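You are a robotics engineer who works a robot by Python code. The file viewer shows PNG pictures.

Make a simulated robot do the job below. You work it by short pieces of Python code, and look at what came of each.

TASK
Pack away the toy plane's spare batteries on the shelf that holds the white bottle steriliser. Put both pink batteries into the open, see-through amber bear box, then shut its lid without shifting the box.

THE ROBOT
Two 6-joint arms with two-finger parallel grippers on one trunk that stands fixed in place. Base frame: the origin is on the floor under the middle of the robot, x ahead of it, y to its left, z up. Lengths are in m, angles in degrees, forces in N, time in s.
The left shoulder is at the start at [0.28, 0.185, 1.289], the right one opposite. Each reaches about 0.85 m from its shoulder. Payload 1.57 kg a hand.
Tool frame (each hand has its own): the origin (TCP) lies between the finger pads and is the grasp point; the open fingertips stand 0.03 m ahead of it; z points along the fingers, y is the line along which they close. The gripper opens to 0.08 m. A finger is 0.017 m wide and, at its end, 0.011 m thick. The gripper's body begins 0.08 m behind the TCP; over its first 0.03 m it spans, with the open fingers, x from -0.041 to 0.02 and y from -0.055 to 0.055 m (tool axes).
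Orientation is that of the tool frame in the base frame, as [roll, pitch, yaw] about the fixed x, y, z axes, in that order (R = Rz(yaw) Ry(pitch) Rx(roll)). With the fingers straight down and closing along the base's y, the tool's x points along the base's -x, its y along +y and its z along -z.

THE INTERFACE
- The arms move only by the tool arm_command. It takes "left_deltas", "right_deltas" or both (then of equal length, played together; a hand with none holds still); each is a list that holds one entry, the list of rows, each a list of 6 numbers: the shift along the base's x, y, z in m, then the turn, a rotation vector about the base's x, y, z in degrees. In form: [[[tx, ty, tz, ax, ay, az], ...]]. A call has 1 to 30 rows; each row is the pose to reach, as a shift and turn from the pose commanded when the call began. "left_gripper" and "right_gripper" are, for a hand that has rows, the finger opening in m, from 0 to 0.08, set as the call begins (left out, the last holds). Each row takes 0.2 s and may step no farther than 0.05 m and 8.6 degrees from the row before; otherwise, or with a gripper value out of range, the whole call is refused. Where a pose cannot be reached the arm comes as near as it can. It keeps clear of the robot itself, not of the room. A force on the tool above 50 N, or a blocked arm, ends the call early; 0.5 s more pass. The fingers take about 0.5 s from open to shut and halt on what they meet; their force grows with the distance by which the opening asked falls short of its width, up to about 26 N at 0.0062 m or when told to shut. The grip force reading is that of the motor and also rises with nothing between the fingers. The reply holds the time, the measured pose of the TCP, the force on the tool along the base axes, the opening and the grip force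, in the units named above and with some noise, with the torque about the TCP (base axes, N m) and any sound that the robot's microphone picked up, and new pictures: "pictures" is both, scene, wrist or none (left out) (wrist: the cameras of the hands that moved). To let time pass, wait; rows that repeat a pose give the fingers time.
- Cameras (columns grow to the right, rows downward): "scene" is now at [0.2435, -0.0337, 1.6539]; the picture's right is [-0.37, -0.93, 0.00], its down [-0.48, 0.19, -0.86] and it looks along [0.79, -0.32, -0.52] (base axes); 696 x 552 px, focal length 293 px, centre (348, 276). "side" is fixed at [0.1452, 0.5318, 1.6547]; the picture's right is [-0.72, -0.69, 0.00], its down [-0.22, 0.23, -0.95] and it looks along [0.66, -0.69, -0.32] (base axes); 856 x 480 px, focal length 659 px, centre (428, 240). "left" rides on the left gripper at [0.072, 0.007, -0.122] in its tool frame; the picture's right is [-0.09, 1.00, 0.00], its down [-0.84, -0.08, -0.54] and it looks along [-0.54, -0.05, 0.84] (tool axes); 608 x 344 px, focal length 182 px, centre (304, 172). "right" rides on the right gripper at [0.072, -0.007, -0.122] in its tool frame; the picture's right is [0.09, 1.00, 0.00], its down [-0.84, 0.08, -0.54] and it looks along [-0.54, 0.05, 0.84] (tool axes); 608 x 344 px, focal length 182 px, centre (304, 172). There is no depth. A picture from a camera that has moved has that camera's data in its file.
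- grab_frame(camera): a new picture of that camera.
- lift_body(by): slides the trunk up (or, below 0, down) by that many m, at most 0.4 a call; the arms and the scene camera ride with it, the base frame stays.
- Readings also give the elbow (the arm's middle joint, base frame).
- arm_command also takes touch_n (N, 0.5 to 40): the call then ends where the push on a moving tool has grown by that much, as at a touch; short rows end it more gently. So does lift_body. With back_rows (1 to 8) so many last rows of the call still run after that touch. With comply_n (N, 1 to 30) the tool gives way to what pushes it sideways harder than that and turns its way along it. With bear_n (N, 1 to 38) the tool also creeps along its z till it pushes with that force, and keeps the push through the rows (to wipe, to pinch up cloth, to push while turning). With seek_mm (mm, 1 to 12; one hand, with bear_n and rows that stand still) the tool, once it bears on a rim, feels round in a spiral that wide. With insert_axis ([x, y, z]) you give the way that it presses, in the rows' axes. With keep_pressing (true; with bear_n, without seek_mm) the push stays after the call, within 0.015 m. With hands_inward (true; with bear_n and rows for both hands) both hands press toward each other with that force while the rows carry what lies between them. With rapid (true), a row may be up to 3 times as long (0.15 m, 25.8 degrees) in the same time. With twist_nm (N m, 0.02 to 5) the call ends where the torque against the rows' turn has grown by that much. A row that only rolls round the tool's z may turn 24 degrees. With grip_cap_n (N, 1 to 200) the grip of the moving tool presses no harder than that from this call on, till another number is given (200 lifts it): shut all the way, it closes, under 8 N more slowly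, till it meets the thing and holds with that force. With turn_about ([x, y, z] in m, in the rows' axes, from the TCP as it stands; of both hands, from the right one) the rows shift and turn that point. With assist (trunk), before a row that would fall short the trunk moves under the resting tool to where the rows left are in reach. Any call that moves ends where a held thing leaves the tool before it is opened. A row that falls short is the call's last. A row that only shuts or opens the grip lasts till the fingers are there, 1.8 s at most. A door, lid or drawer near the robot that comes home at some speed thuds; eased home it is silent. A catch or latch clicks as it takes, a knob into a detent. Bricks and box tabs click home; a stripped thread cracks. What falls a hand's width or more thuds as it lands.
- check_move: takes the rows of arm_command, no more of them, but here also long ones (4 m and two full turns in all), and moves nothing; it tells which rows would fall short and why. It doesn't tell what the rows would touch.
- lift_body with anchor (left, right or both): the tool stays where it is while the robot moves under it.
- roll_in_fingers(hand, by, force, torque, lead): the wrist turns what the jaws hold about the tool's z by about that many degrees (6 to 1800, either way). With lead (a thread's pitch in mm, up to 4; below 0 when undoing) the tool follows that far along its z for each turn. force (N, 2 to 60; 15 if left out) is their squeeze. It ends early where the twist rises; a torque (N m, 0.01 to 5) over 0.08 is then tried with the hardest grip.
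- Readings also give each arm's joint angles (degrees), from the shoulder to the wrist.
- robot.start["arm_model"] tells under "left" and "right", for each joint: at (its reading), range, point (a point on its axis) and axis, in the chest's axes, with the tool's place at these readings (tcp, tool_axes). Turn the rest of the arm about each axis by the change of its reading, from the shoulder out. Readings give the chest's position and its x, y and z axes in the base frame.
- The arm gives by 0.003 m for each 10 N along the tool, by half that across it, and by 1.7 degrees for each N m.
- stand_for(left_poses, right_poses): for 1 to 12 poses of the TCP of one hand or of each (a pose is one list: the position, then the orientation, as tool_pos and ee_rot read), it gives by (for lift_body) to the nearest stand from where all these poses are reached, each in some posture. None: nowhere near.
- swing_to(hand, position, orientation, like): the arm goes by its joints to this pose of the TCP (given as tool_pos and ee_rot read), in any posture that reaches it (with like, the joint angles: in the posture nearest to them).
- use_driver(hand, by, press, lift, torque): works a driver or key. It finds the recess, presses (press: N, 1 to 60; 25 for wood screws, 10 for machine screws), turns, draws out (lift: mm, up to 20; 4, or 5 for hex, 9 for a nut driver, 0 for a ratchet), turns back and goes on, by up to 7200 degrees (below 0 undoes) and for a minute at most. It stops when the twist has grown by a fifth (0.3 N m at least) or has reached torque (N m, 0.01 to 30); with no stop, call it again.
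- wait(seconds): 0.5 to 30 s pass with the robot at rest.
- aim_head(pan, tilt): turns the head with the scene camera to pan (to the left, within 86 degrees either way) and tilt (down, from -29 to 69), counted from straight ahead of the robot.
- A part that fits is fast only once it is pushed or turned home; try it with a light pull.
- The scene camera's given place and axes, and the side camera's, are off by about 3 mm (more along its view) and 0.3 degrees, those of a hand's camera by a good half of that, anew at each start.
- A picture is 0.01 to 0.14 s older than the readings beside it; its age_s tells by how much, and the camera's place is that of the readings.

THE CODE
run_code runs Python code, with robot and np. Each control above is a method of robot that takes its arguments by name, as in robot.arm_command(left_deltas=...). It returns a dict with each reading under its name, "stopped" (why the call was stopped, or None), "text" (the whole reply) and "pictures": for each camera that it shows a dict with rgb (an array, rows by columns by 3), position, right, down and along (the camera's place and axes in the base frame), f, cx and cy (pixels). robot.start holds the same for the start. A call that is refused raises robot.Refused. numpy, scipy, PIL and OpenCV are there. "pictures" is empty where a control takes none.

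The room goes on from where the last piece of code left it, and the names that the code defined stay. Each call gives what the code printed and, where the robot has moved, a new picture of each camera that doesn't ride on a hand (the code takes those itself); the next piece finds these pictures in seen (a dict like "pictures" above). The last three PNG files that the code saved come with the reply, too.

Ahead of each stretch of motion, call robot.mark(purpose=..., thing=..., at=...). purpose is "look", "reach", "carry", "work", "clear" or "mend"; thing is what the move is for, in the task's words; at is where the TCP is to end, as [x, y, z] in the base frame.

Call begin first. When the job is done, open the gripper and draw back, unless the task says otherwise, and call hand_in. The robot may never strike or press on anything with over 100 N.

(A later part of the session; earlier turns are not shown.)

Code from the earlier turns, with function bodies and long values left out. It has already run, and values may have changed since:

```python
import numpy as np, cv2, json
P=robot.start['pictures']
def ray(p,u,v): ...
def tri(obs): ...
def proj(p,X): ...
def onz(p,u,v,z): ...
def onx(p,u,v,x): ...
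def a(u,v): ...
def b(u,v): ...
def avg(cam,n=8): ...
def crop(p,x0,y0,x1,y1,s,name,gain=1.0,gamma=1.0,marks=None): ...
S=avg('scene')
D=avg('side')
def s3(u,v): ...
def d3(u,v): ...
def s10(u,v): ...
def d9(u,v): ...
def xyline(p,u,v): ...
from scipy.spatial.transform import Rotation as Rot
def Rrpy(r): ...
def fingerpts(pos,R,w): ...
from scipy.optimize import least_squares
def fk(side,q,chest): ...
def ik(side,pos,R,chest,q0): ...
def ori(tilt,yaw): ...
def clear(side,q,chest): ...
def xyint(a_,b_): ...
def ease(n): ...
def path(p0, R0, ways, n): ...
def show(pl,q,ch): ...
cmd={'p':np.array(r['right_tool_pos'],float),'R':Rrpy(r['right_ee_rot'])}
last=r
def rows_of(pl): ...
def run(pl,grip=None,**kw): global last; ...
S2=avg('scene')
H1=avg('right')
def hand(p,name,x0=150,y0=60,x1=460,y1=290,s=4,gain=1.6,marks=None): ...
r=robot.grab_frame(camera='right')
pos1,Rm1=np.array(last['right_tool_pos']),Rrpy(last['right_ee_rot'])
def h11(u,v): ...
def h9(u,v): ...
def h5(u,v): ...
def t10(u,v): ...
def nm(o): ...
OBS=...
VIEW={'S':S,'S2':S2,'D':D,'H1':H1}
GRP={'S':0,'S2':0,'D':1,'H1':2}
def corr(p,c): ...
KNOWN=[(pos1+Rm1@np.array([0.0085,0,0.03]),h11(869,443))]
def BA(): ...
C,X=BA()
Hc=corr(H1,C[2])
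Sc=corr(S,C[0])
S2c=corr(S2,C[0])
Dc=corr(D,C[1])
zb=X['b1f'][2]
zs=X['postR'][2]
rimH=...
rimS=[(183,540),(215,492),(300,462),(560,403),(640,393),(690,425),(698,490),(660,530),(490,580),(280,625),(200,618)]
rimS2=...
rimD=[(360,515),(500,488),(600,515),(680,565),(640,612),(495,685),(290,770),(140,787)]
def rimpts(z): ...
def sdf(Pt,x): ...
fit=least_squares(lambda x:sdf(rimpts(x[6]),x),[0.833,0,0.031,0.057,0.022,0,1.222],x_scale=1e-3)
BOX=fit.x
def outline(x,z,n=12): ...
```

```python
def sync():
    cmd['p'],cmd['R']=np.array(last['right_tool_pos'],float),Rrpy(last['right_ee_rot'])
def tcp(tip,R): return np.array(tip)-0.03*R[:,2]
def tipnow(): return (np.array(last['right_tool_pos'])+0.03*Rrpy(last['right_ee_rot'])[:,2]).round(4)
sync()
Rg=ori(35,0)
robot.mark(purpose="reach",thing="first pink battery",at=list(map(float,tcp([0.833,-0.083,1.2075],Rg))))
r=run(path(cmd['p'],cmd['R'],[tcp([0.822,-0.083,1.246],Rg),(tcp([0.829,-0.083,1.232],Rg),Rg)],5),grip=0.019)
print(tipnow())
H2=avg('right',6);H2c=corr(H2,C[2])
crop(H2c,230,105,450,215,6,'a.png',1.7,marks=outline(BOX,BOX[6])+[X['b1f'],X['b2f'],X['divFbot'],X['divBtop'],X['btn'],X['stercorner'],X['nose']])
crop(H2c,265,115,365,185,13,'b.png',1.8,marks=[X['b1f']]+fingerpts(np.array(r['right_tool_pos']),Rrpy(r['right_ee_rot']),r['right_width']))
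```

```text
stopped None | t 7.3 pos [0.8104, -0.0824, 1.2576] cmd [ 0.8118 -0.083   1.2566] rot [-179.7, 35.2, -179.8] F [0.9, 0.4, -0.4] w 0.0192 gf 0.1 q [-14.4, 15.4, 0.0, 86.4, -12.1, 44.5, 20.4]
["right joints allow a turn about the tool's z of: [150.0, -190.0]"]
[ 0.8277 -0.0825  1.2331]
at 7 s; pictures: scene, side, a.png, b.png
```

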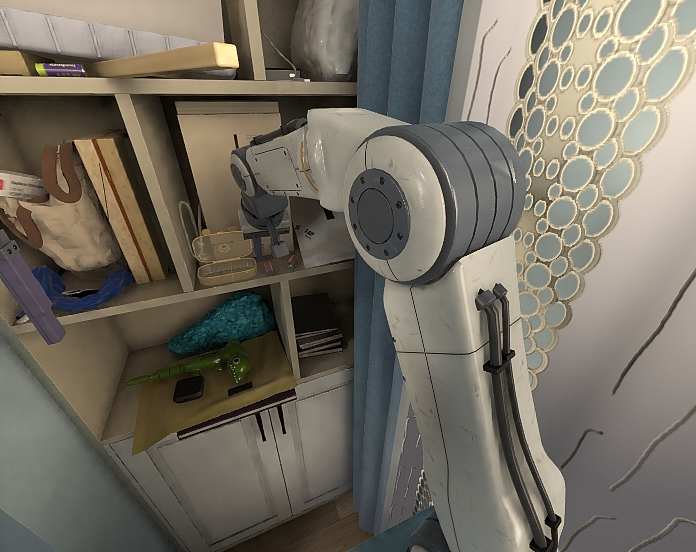

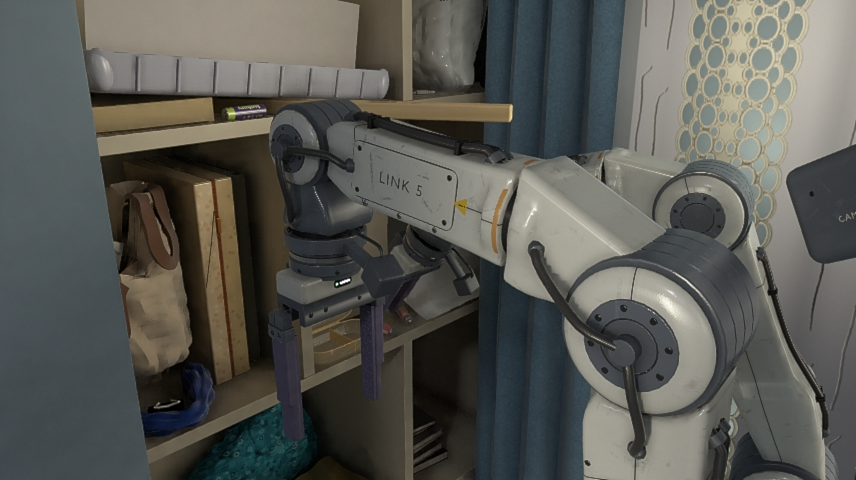

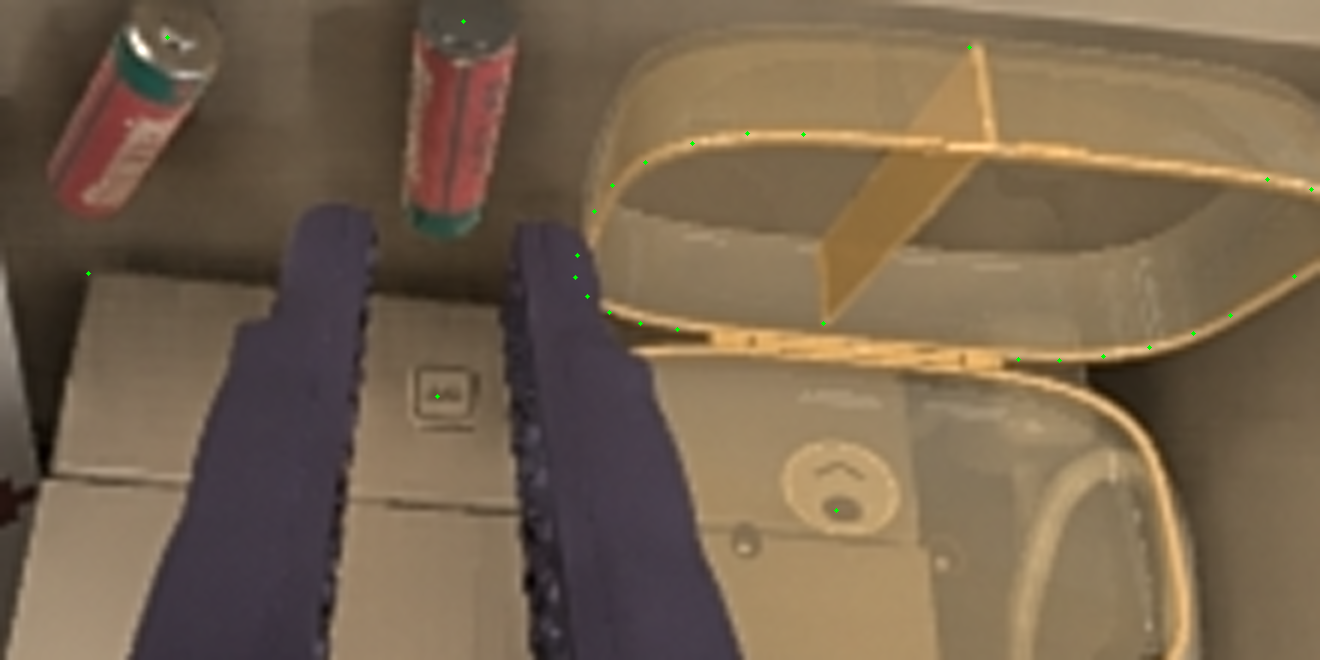

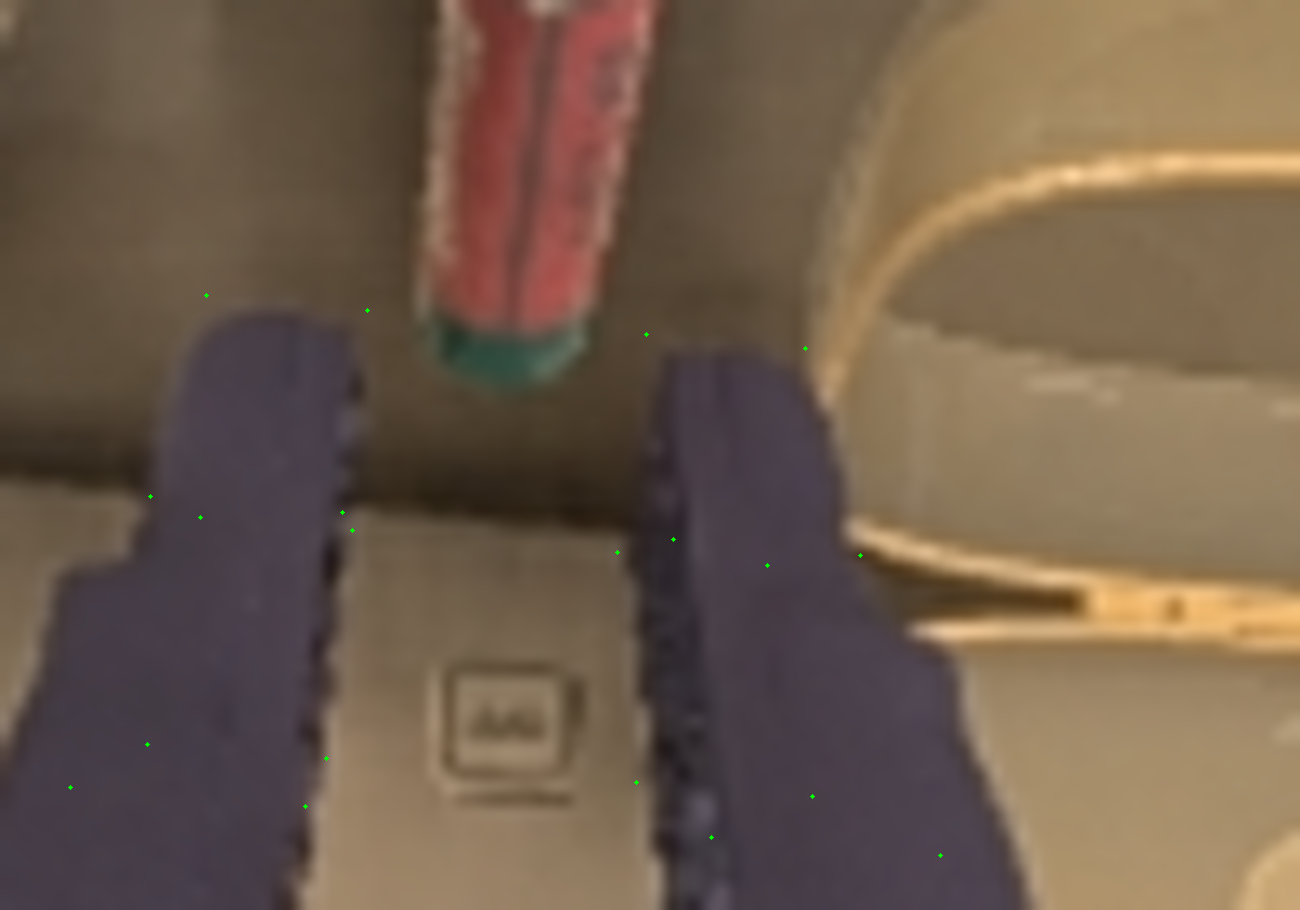

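```python
sync()
Rg=cmd['R'].copy()
r=run(path(cmd['p'],cmd['R'],[(tcp([0.8335,-0.0826,1.2070],Rg),Rg)],5),touch_n=4)
print(tipnow())
H3=avg('right',4);H3c=corr(H3,C[2])
crop(H3c,230,110,450,220,6,'a.png',1.7,marks=outline(BOX,BOX[6])+[X['b1f'],X['b2f'],X['divFbot'],X['divBtop'],X['btn'],X['stercorner'],X['nose']])
if r['stopped'] is None:
    r=run([(cmd['p'],cmd['R'])],grip=0.0,grip_cap_n=14)
    H4=avg('right',4);H4c=corr(H4,C[2])
    crop(H4c,230,110,450,220,6,'b.png',1.7,marks=outline(BOX,BOX[6])+[X['b1f'],X['b2f'],X['divFbot'],X['divBtop'],X['btn'],X['stercorner'],X['nose']])
```

```text
stopped None | t 9.0 pos [0.8163, -0.0829, 1.2311] cmd [ 0.8162 -0.0825  1.2315] rot [-179.7, 35.2, -179.8] F [-0.2, 1.3, 0.3] w 0.0192 gf 0.0 q [-14.3, 17.0, 0.0, 89.3, -13.1, 40.1, 21.7]
["right joints allow a turn about the tool's z of: [150.0, -190.0]"]
[ 0.8336 -0.083   1.2066]
stopped None | t 9.9 pos [0.8165, -0.0829, 1.2308] cmd [ 0.8162 -0.0825  1.2315] rot [-179.7, 35.2, -179.8] F [0.0, -0.6, 0.8] w 0.0132 gf 12.3 q [-14.4, 17.0, 0.0, 89.3, -13.1, 40.1, 21.8]
["right joints allow a turn about the tool's z of: [150.0, -190.0]"]
at 10 s; pictures: scene, side, a.png, b.png
```

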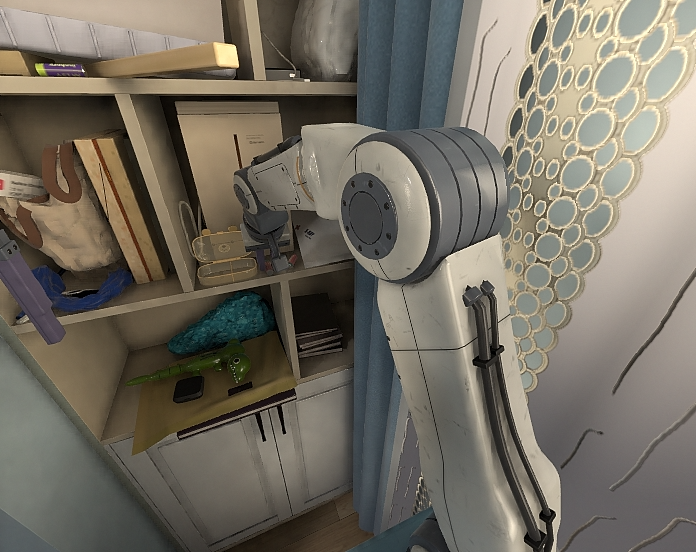

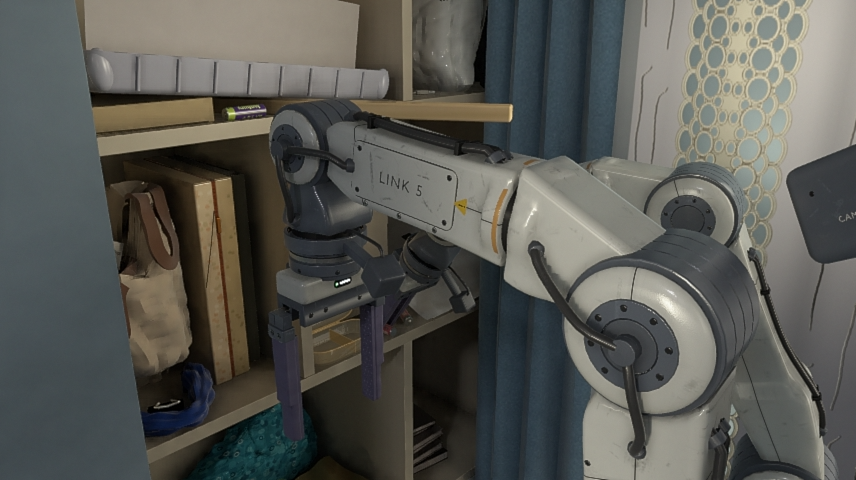

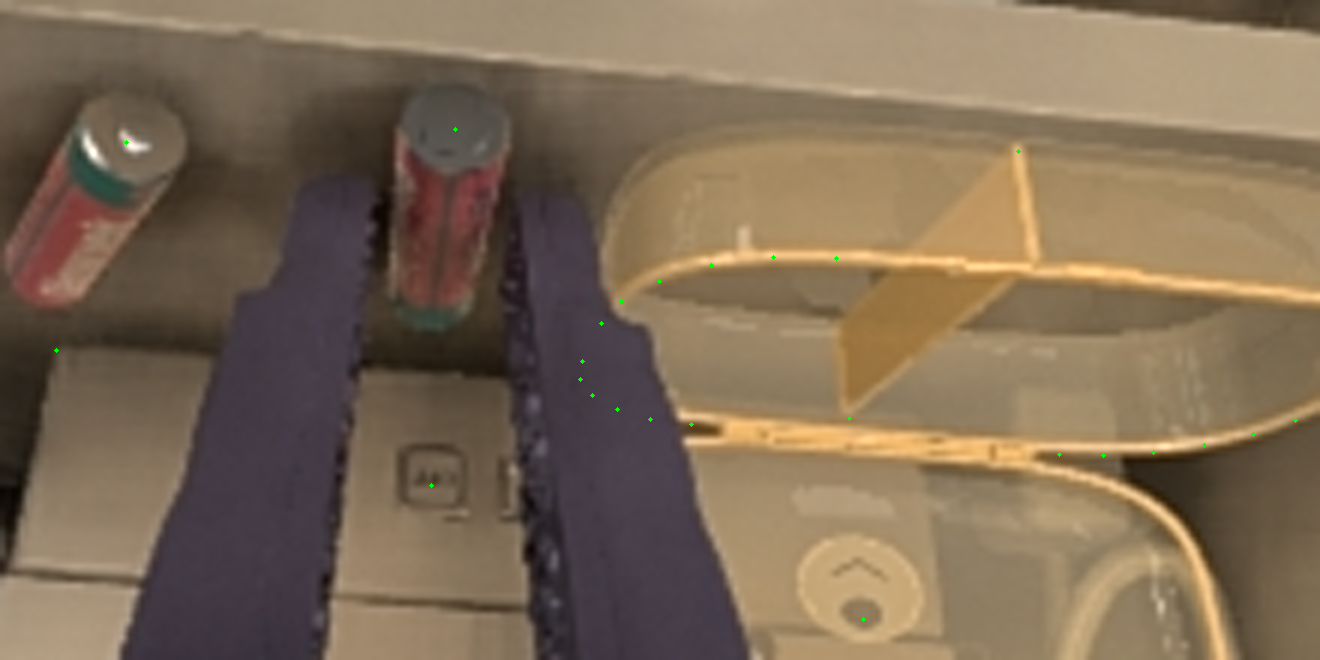

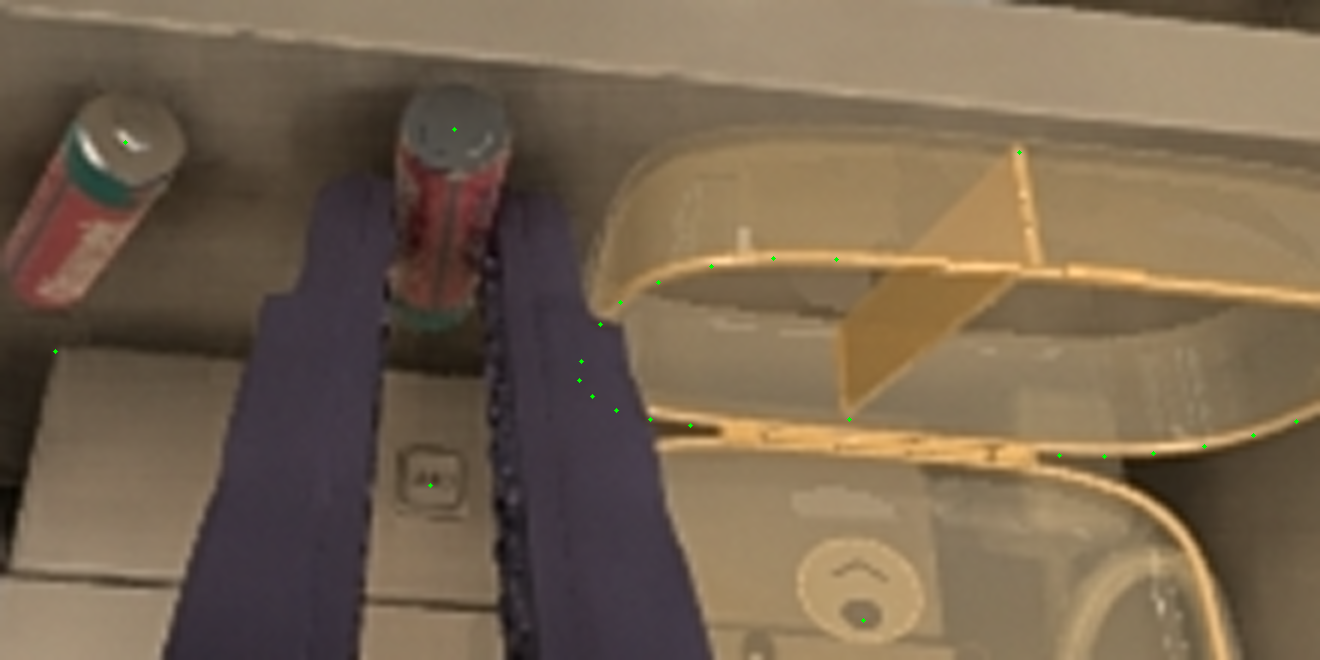

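```python
robot.mark(purpose="carry",thing="first pink battery",at=list(map(float,tcp([0.838,0.021,1.209],Rg))))
pl=path(cmd['p'],cmd['R'],[tcp([0.830,-0.086,1.275],Rg),tcp([0.830,-0.085,1.25],Rg),tcp([0.830,0.021,1.262],Rg),(tcp([0.837,0.021,1.236],Rg),Rg)],11)
show(pl,np.array(last['right_joint angles']),np.array(last['chest position']))
print([ (p+0.03*R[:,2]).round(3).tolist() for p,R in pl])
r=run(pl);print(tipnow())
H5=avg('right',6);H5c=corr(H5,C[2])
MK=outline(BOX,BOX[6])+[X[k] for k in('b2f','divFbot','divBtop','btn','stercorner','nose','earL','earR')]
crop(H5c,200,90,380,225,7,'a.png',1.7,marks=MK)
```

```text
[ 0.816 -0.083  1.235] [-14.  17.   0.  89. -13.  41.  21.] 0.0 0.108 [ 0.686 -0.082  1.419]
[ 0.816 -0.083  1.245] [-14.  16.   0.  88. -12.  42.  21.] 0.0 0.103 [ 0.686 -0.082  1.428]
[ 0.815 -0.083  1.259] [-14.  16.   0.  85. -12.  45.  20.] 0.0 0.096 [ 0.685 -0.082  1.443]
[ 0.814 -0.076  1.275] [-15.  16.   0.  82. -12.  48.  20.] 0.0 0.085 [ 0.684 -0.076  1.459]
[ 0.813 -0.058  1.28 ] [-18.  17.   0.  80. -13.  50.  23.] 0.0 0.076 [ 0.684 -0.057  1.464]
[ 0.814 -0.037  1.28 ] [-20.  18.   0.  78. -15.  51.  26.] 0.0 0.072 [ 0.684 -0.036  1.464]
[ 0.814 -0.017  1.278] [-23.  20.   0.  76. -17.  52.  29.] 0.0 0.073 [ 0.685 -0.017  1.462]
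[0.815 0.    1.275] [-25.  21.   0.  74. -18.  53.  31.] 0.0 0.075 [6.860e-01 1.000e-03 1.459e+00]
[0.817 0.014 1.27 ] [-26.  23.   0.  73. -19.  53.  33.] 0.0 0.08 [0.687 0.014 1.454]
[0.819 0.02  1.264] [-27.  24.   0.  73. -19.  53.  34.] 0.0 0.084 [0.689 0.021 1.448]
[0.82  0.021 1.261] [-27.  24.   0.  73. -19.  52.  34.] 0.0 0.086 [0.69  0.022 1.444]
[[0.833, -0.083, 1.211], [0.833, -0.083, 1.22], [0.832, -0.083, 1.234], [0.831, -0.077, 1.25], [0.831, -0.058, 1.256], [0.831, -0.037, 1.255], [0.832, -0.017, 1.253], [0.833, -0.0, 1.25], [0.834, 0.013, 1.246], [0.836, 0.02, 1.239], [0.837, 0.021, 1.236]]
stopped None | t 12.7 pos [0.8198, 0.0211, 1.2607] cmd [0.8197 0.0211 1.2605] rot [179.7, 35.3, 179.7] F [-0.5, -0.5, 0.1] w 0.0131 gf 12.3 q [-26.8, 23.9, 0.0, 73.4, -19.2, 52.0, 34.6]
["right joints allow a turn about the tool's z of: [130.0, -200.0]"]
[0.8371 0.0212 1.2362]
at 13 s; pictures: scene, side, a.png
```

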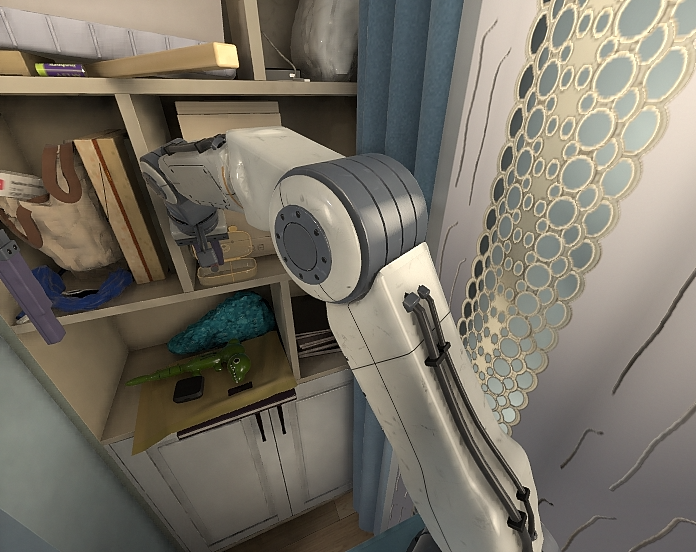

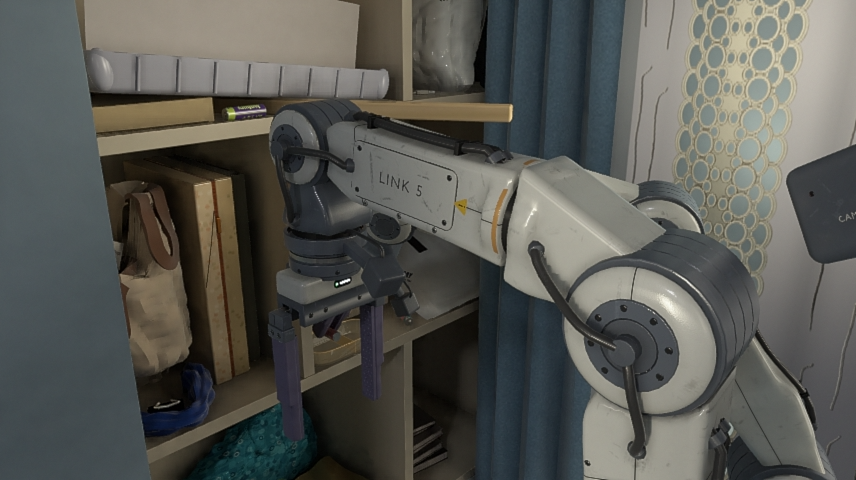

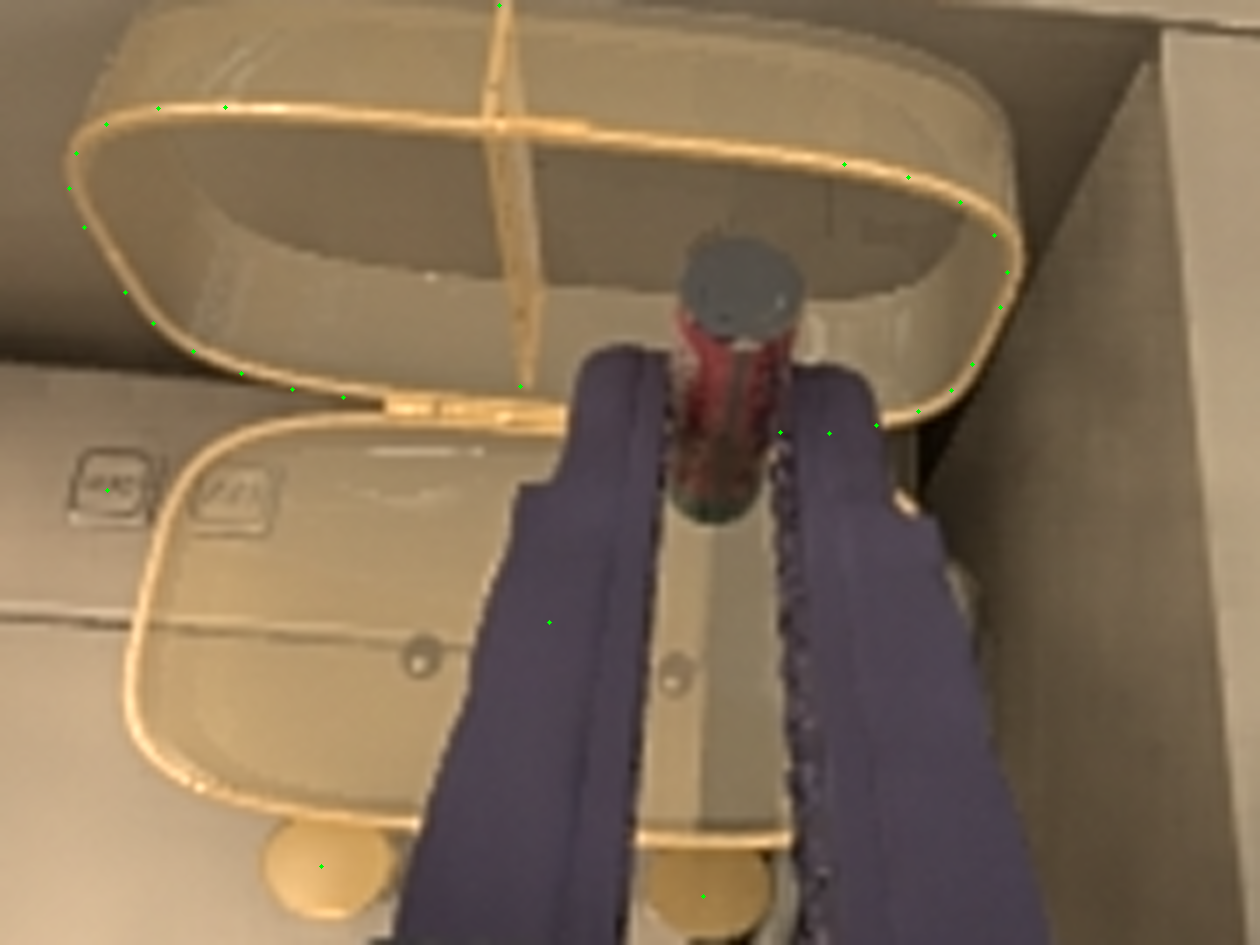

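```python
def h2(u,v): return ('H2',230+u/6,105+v/6)
def h3(u,v): return ('H3',230+u/6,110+v/6)
def h5b(u,v): return ('H5',200+u/7,90+v/7)
VIEW.update(H2=H2,H3=H3,H5=H5);GRP.update(H2=2,H3=2,H5=2)
OBS['b1f']+=[h2(469,20),h3(455,127)]
OBS['b2f']+=[h2(172,38),h3(133,137)]
OBS['divFbot']+=[h2(978,43),h3(1018,146)]
OBS['divBtop']+=[h2(828,322),h3(848,411),h5b(527,386)]
OBS['divBbot']+=[h2(820,250),h3(838,330),h5b(537,287)]
OBS['hingeR']+=[h2(710,338),h3(720,429),h5b(385,405)]
OBS['hingeL']+=[h2(1004,364),h3(1036,456)]
OBS['nose']+=[h2(842,510),h3(860,612)]
OBS['btn']+=[h2(443,393),h3(432,478),h5b(112,486)]
OBS['stercorner']+=[h2(92,274),h3(56,349)]
OBS['earL']+=[h5b(708,890)];OBS['earR']+=[h5b(328,868)]
OBS['postR']+=[h5b(1162,30)]
OBS['eyeR']=[h2(746,541),h5b(422,657),t10(473,268),nm(s10(484,261)),nm(d9(257,310))]
OBS['rimFdiv']=[h2(991,148),h3(1035,269),h5b(492,125),h9(590,243),t10(474,594),nm(s10(490,582)),nm(d9(497,686))]
C,X=BA()
H5c=corr(H5,C[2]);H2c=corr(H2,C[2]);H3c=corr(H3,C[2])
print('b2 back',onz(H2c,*h2(88,181)[1:],X['b2f'][2]),onz(H3c,*h3(46,268)[1:],X['b2f'][2]))
print('ear top',onx(H5c,*h5b(326,918)[1:],X['earR'][0]),onx(H5c,*h5b(710,937)[1:],X['earR'][0]),'ear sides',onx(H5c,*h5b(262,866)[1:],X['earR'][0]),onx(H5c,*h5b(395,870)[1:],X['earR'][0]),'lid rim top',onx(H5c,*h5b(710,848)[1:],0.866))
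D5=avg('side',6);crop(D5,295,290,405,385,10,'a.png',2.2)
```

```text
rms 0.8536985497435915 [[ 0.7  0.2 -1.3  0.3  0.4 -0.4]
 [-0.4  0.3 -1.5  0.9 -0.5  0.7]
 [ 0.  -0.6  2.1  2.6  1.9 -2.3]]
b1f [ 0.8064 -0.0821  1.2059] [1.9 0.4 1.3]
b2f [ 0.8155 -0.1248  1.2065] [2.1 0.5 1.4]
divFbot [ 0.8063 -0.0071  1.2007] [1.9 0.4 1.2]
divBtop [ 0.8637 -0.007   1.2182] [2.  0.4 1.3]
divBbot [ 0.8641 -0.0072  1.2015] [2.  0.4 1.3]
hingeR [ 0.8683 -0.0284  1.2213] [2.  0.4 1.3]
hingeL [0.8655 0.0276 1.2226] [2.3 0.7 1.4]
nose [ 8.7970e-01 -3.0000e-04  1.2499e+00] [2.  0.5 1.3]
earL [0.8698 0.0254 1.2911] [2.1 0.4 1.2]
earR [ 0.8696 -0.0258  1.2911] [2.2 0.5 1.2]
stercorner [ 0.8955 -0.1542  1.2053] [2.4 0.7 1.4]
sterline [ 0.8934 -0.1539  1.252 ] [2.3 0.7 1.4]
btn [ 0.8941 -0.0777  1.2269] [2.  0.5 1.3]
postR [0.8017 0.0685 1.2002] [1.9 0.4 1.3]
cross [ 0.9411 -0.1784  1.2451] [4.6 1.2 2. ]
xcorner [ 0.8096 -0.1599  1.1984] [2.2 0.8 1.6]
lowpostR [ 0.8018 -0.1179  1.1809] [2.  0.5 1.4]
eyeR [ 0.8785 -0.0191  1.2581] [2.  0.4 1.2]
rimFdiv [ 0.8065 -0.007   1.2189] [1.9 0.4 1.2]
b2 back [ 0.8573 -0.1461  1.2065] [ 0.8568 -0.1465  1.2065]
ear top [ 0.8696 -0.0249  1.2977] [0.8696 0.026  1.2971] ear sides [ 0.8696 -0.0344  1.2916] [ 0.8696 -0.0169  1.2909] lid rim top [0.866  0.0251 1.2859]
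at 13 s; pictures: a.png
```

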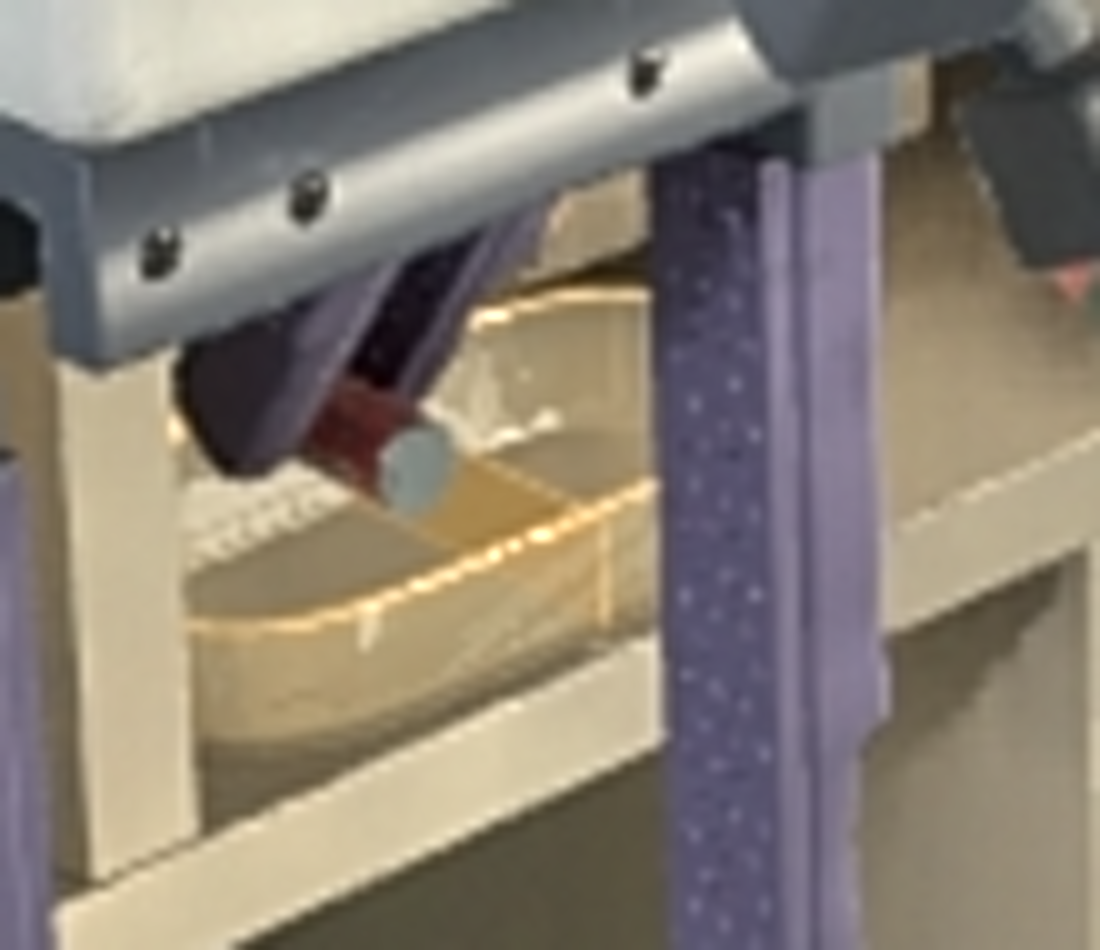

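```python
r=run(path(cmd['p'],cmd['R'],[(tcp([0.8372,0.021,1.2090],Rg),Rg)],5),touch_n=3)
print(tipnow())
MK=[X[k] for k in('b2f','divFbot','divBtop','rimFdiv','hingeR','btn','stercorner','nose','eyeR','earL','earR')]
H6=avg('right',4);crop(corr(H6,C[2]),200,105,380,240,7,'a.png',1.7,marks=MK)
if tipnow()[2]<1.2115:
    robot.mark(purpose="clear",thing="first pink battery",at=list(map(float,tcp([0.83,0.021,1.245],Rg))))
    r=run([(cmd['p'],cmd['R'])],grip=0.021)
    H7=avg('right',4);crop(corr(H7,C[2]),200,105,380,240,7,'b.png',1.7,marks=MK)
```

```text
stopped None | t 14.4 pos [0.8185, 0.0218, 1.2329] cmd [0.8199 0.0211 1.2335] rot [179.8, 35.2, 179.8] F [-0.4, 0.1, -0.1] w 0.0131 gf 12.3 q [-26.8, 24.0, 0.0, 78.4, -20.7, 47.2, 36.9]
["right joints allow a turn about the tool's z of: [130.0, -210.0]"]
[0.8358 0.0218 1.2084]
stopped None | t 15.5 pos [0.8186, 0.0219, 1.2325] cmd [0.8199 0.0211 1.2335] rot [179.8, 35.2, 179.8] F [-0.3, 0.8, -0.4] w 0.0199 gf 0.0 q [-26.8, 24.0, 0.0, 78.4, -20.7, 47.2, 36.9]
["right joints allow a turn about the tool's z of: [130.0, -210.0]"]
at 15 s; pictures: scene, side, a.png, b.png
```

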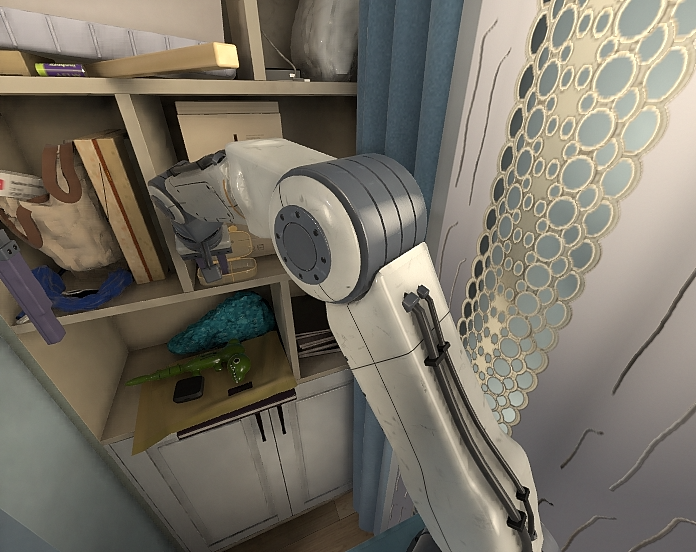

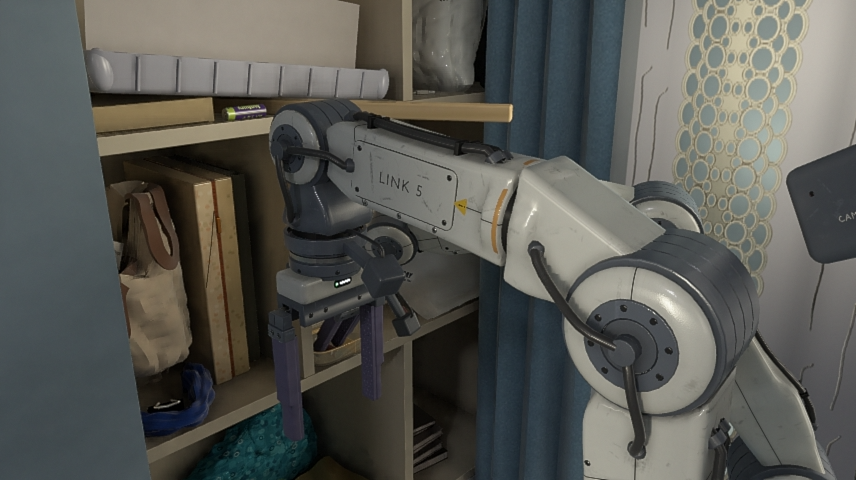

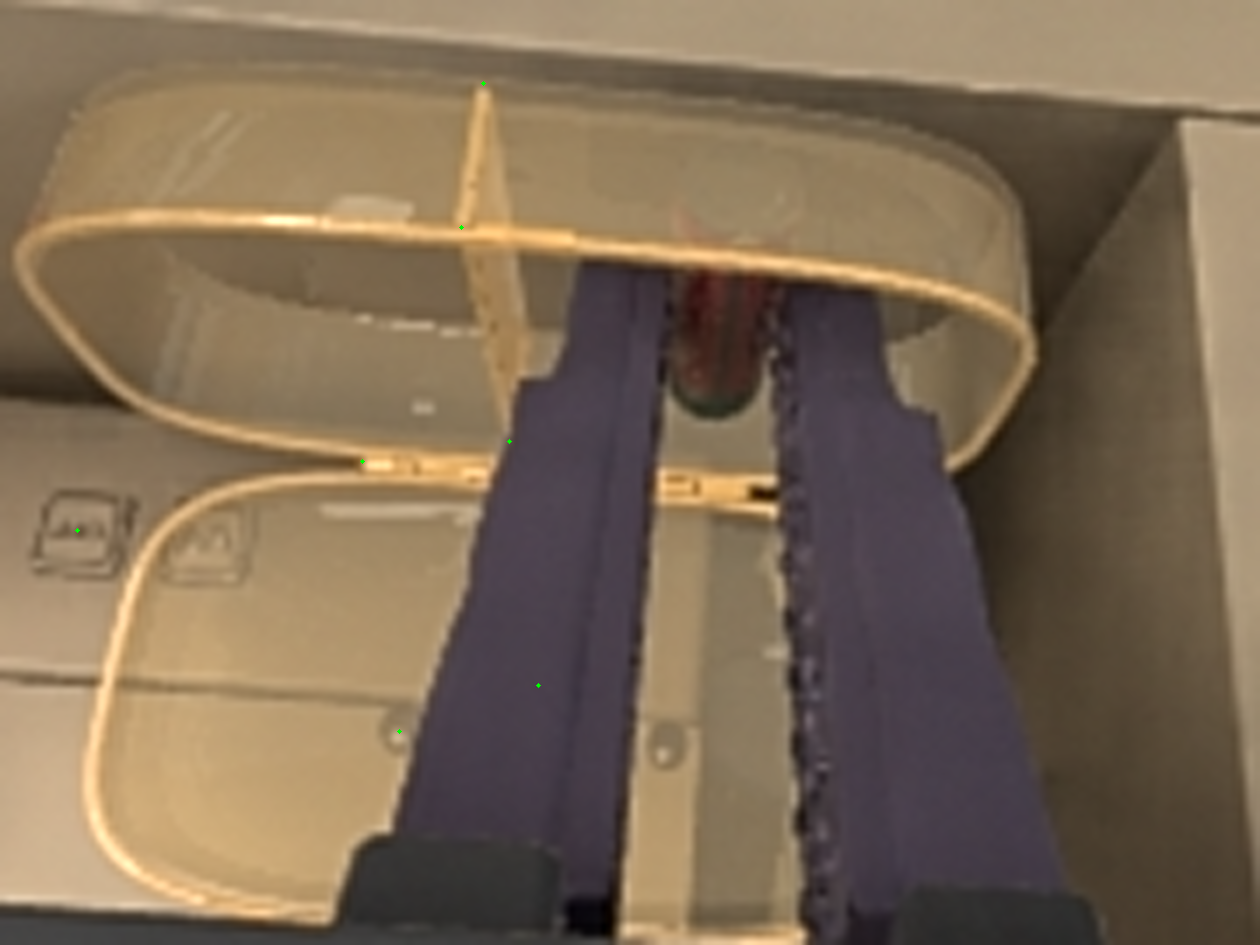

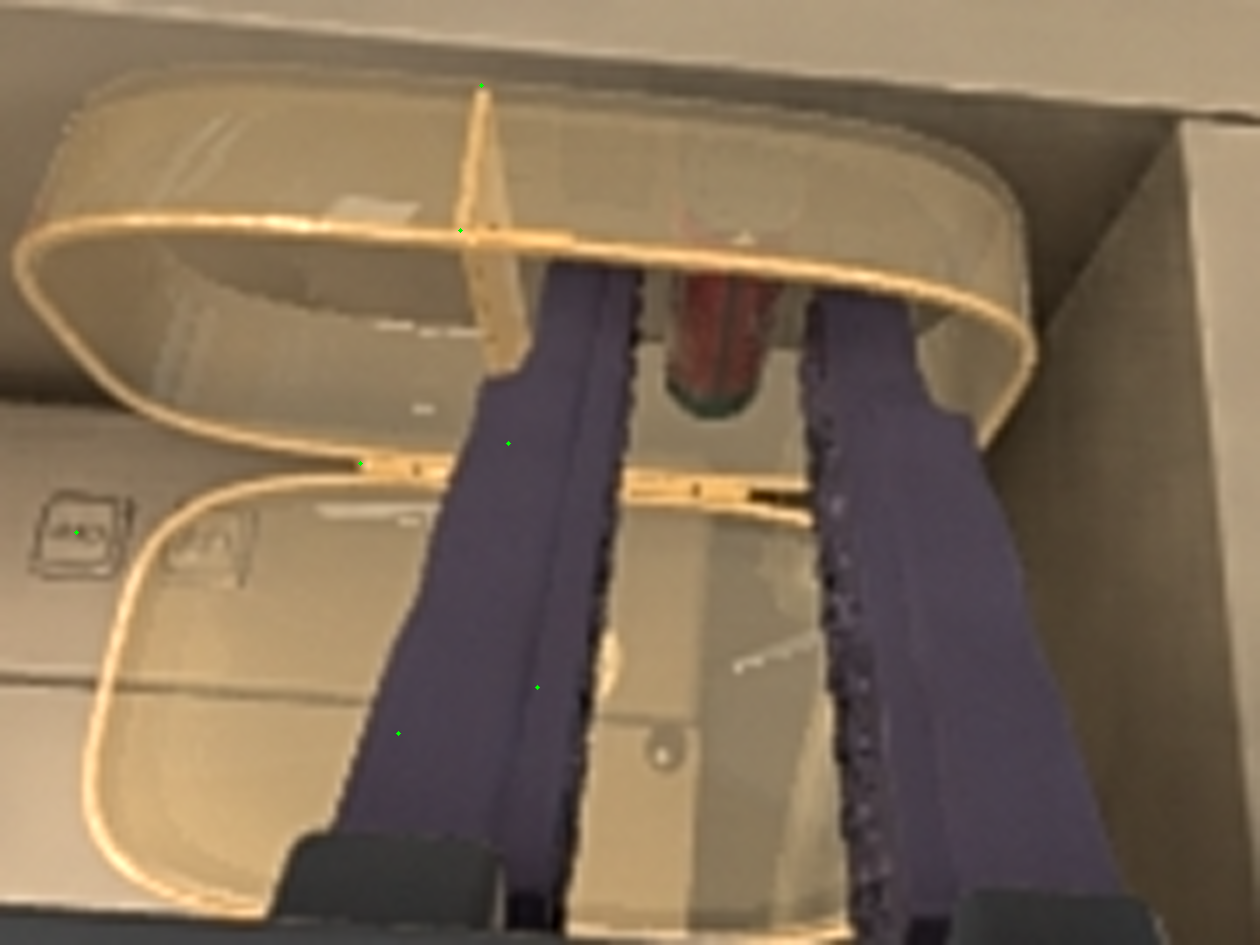

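```python
R2=ori(35,-27)
g2=np.array([0.8393,-0.1372,1.2067])
robot.mark(purpose="reach",thing="second pink battery",at=list(map(float,tcp(g2,R2))))
hov=g2+[-0.0036,0.0018,0.022]
pl=path(cmd['p'],cmd['R'],[tcp([0.828,0.024,1.275],Rg),tcp([0.826,0.02,1.245],Rg),tcp([0.826,-0.132,1.265],R2),(tcp(hov,R2),R2)],12)
show(pl,np.array(last['right_joint angles']),np.array(last['chest position']))
print([ (p+0.03*R[:,2]).round(3).tolist() for p,R in pl])
r=run(pl);print(tipnow())
H8=avg('right',6);H8c=corr(H8,C[2])
b2b=np.array([0.8575,-0.1465,1.2065])
crop(H8c,240,85,480,215,6,'a.png',1.7,marks=MK+[b2b])
```

```text
[0.819 0.021 1.237] [-27.  24.   0.  77. -21.  48.  37.] 0.0 0.097 [0.69  0.023 1.421]
[0.818 0.022 1.248] [-27.  24.   0.  75. -22.  51.  39.] 0.0 0.093 [0.688 0.027 1.431]
[0.815 0.02  1.263] [-28.  24.   0.  73. -22.  55.  40.] 0.0 0.086 [0.686 0.03  1.447]
[0.812 0.006 1.276] [-27.  23.   0.  72. -23.  57.  42.] 0.0 0.078 [0.684 0.023 1.46 ]
[ 0.811 -0.016  1.279] [-25.  22.   0.  73. -23.  58.  43.] 0.0 0.074 [0.684 0.007 1.463]
[ 0.811 -0.04   1.278] [-23.  21.   0.  75. -24.  58.  45.] 0.0 0.072 [ 0.685 -0.009  1.462]
[ 0.812 -0.064  1.277] [-21.  20.   0.  76. -25.  58.  47.] 0.0 0.074 [ 0.688 -0.026  1.461]
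[ 0.813 -0.086  1.274] [-19.  19.   0.  77. -26.  57.  48.] 0.0 0.077 [ 0.692 -0.042  1.458]
[ 0.815 -0.105  1.27 ] [-17.  19.   0.  78. -26.  57.  50.] 0.0 0.083 [ 0.696 -0.055  1.454]
[ 0.817 -0.12   1.264] [-16.  20.   0.  79. -27.  57.  51.] 0.0 0.089 [ 0.7   -0.065  1.448]
[ 0.819 -0.127  1.257] [-15.  20.   0.  80. -28.  56.  52.] 0.0 0.094 [ 0.704 -0.069  1.441]
[ 0.82  -0.128  1.253] [-15.  20.   0.  80. -28.  56.  53.] 0.0 0.096 [ 0.705 -0.069  1.438]
[[0.837, 0.021, 1.213], [0.835, 0.021, 1.223], [0.832, 0.019, 1.239], [0.829, 0.004, 1.251], [0.828, -0.019, 1.254], [0.828, -0.044, 1.254], [0.829, -0.069, 1.252], [0.829, -0.092, 1.25], [0.831, -0.112, 1.246], [0.833, -0.127, 1.24], [0.835, -0.134, 1.232], [0.836, -0.135, 1.229]]
stopped None | t 18.3 pos [0.8205, -0.1283, 1.2532] cmd [ 0.8204 -0.1276  1.2533] rot [179.9, 35.1, 152.9] F [-0.3, 0.1, 0.6] w 0.0199 gf 0.0 q [-15.3, 20.3, 0.0, 80.2, -27.9, 55.3, 53.5]
["right joints allow a turn about the tool's z of: [120.0, -220.0]"]
[ 0.8359 -0.1361  1.2287]
at 18 s; pictures: scene, side, a.png
```

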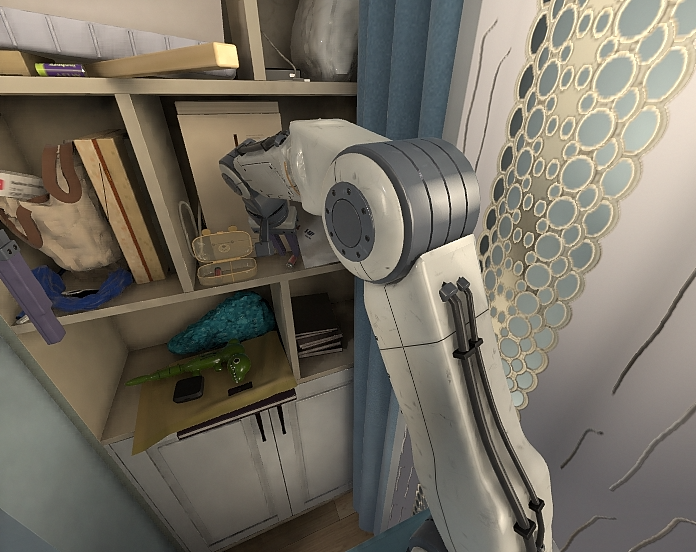

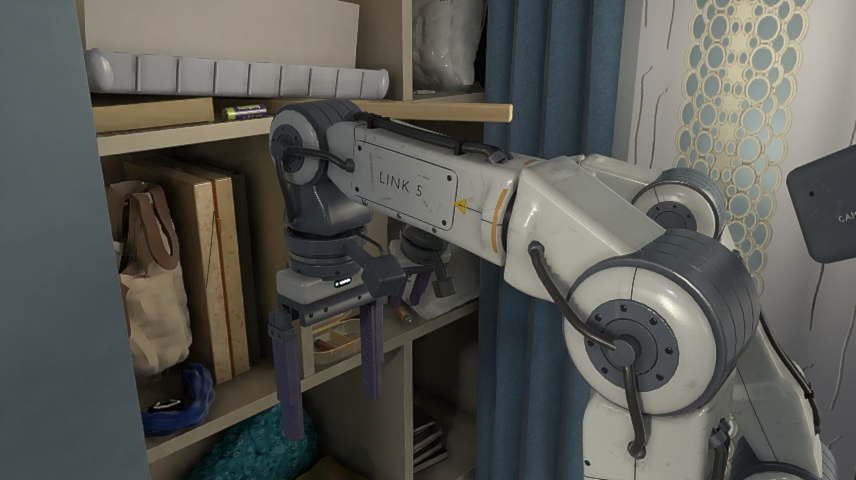

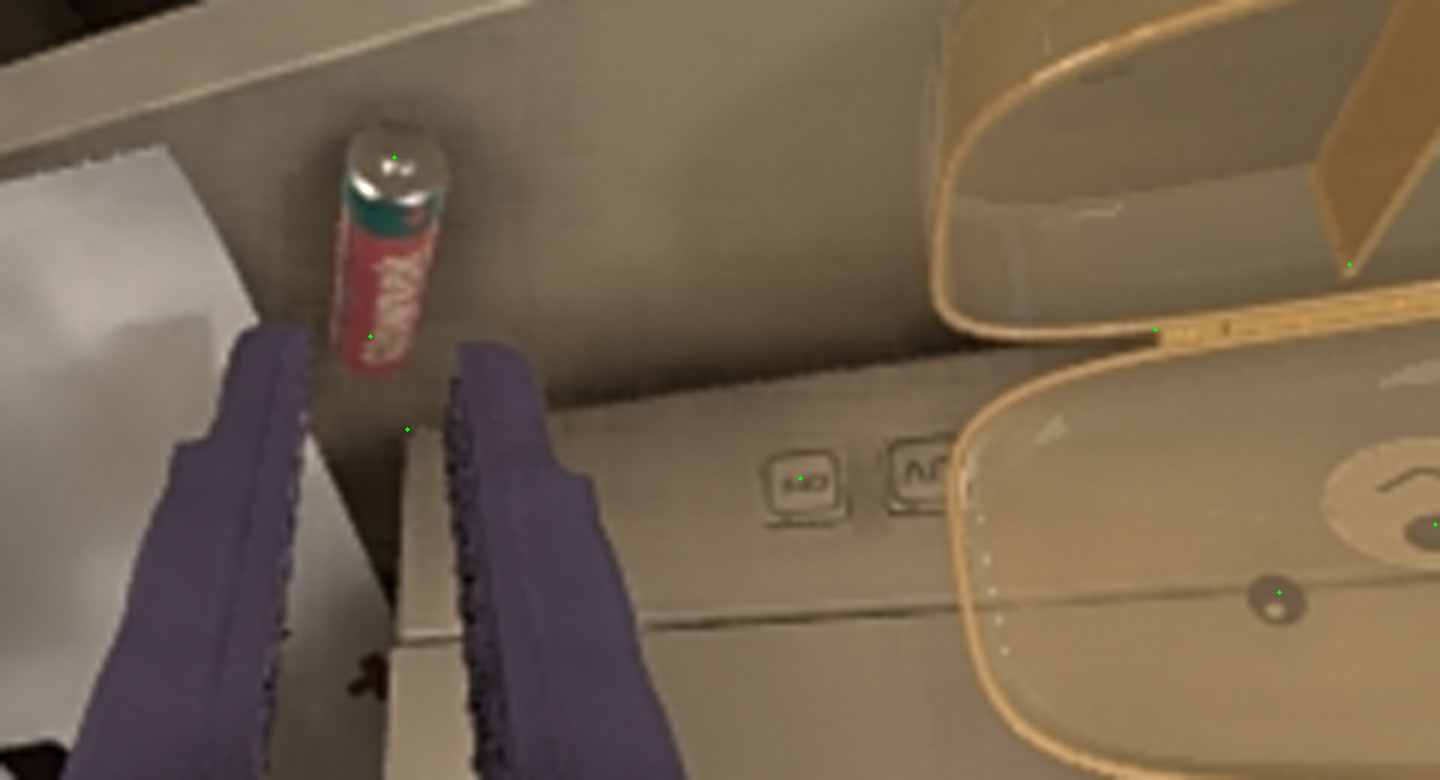

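```python
r=run(path(cmd['p'],cmd['R'],[(tcp(g2+[0,0.0004,0],R2),R2)],5),touch_n=4)
print(tipnow())
if r['stopped'] is None:
    r=run([(cmd['p'],cmd['R'])],grip=0.0,grip_cap_n=14)
H9=avg('right',4);H9c=corr(H9,C[2])
crop(H9c,230,110,450,220,6,'a.png',1.7,marks=MK+[b2b])
def h8(u,v): return ('H8',240+u/6,85+v/6)
VIEW.update(H8=H8);GRP.update(H8=2)
OBS['b2f']+=[h8(397,163)];OBS['divBtop']+=[h8(1350,274)];OBS['divBbot']+=[h8(1314,168)];OBS['hingeR']+=[h8(1159,338)];OBS['btn']+=[h8(804,484)];OBS['stercorner']+=[h8(408,430)];OBS['eyeR']+=[h8(1277,600)];OBS['sterline']+=[h8(394,644)]
C,X=BA()
```

```text
stopped None | t 19.8 pos [0.8241, -0.129, 1.2326] cmd [ 0.824  -0.129   1.2313] rot [179.8, 35.2, 153.0] F [-0.2, -0.4, -0.2] w 0.0199 gf 0.1 q [-15.0, 21.2, 0.0, 83.1, -29.2, 51.8, 55.4]
["right joints allow a turn about the tool's z of: [110.0, -220.0]"]
[ 0.8396 -0.1368  1.2081]
stopped None | t 20.9 pos [0.8242, -0.129, 1.2322] cmd [ 0.824  -0.129   1.2313] rot [179.8, 35.1, 153.0] F [0.1, -0.3, 0.7] w 0.0132 gf 13.0 q [-15.0, 21.2, 0.0, 83.1, -29.2, 51.8, 55.4]
["right joints allow a turn about the tool's z of: [110.0, -220.0]"]
rms 0.9107136115284563 [[ 1.4  0.3 -0.9  1.2 -0.2 -1.4]
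 [-0.3  0.8 -2.7  1.8 -0.6 -0.1]
 [-0.2 -1.   2.6  0.2  1.1 -5.4]]
b1f [ 0.8069 -0.0826  1.2058] [0.9 0.6 0.9]
b2f [ 0.8164 -0.1255  1.2063] [1.2 0.6 1.1]
divFbot [ 0.8068 -0.0076  1.2003] [0.6 0.6 0.8]
divBtop [ 0.8644 -0.0074  1.2181] [0.7 0.5 0.8]
divBbot [ 0.8646 -0.0077  1.2012] [0.8 0.5 0.8]
hingeR [ 0.8688 -0.0287  1.2213] [0.8 0.6 0.8]
hingeL [0.8661 0.0273 1.2221] [1.3 0.8 1. ]
nose [ 8.8030e-01 -6.0000e-04  1.2496e+00] [0.8 0.6 0.8]
earL [0.8703 0.0252 1.2909] [1.1 0.6 0.8]
earR [ 0.8701 -0.0261  1.2911] [1.3 0.7 0.8]
stercorner [ 0.8959 -0.1546  1.2056] [1.4 0.8 1. ]
sterline [ 0.8935 -0.1542  1.2527] [1.5 0.8 0.9]
btn [ 0.8945 -0.078   1.2273] [0.9 0.6 0.8]
postR [0.8024 0.068  1.1997] [0.6 0.6 0.8]
cross [ 0.9408 -0.1786  1.2458] [4.1 1.3 1.7]
xcorner [ 0.81   -0.1604  1.1987] [1.3 0.8 1.2]
lowpostR [ 0.8024 -0.1185  1.1809] [1.  0.6 1.1]
eyeR [ 0.8796 -0.0196  1.258 ] [0.9 0.5 0.8]
rimFdiv [ 0.8071 -0.0075  1.2184] [0.7 0.6 0.8]
at 21 s; pictures: scene, side, a.png
```

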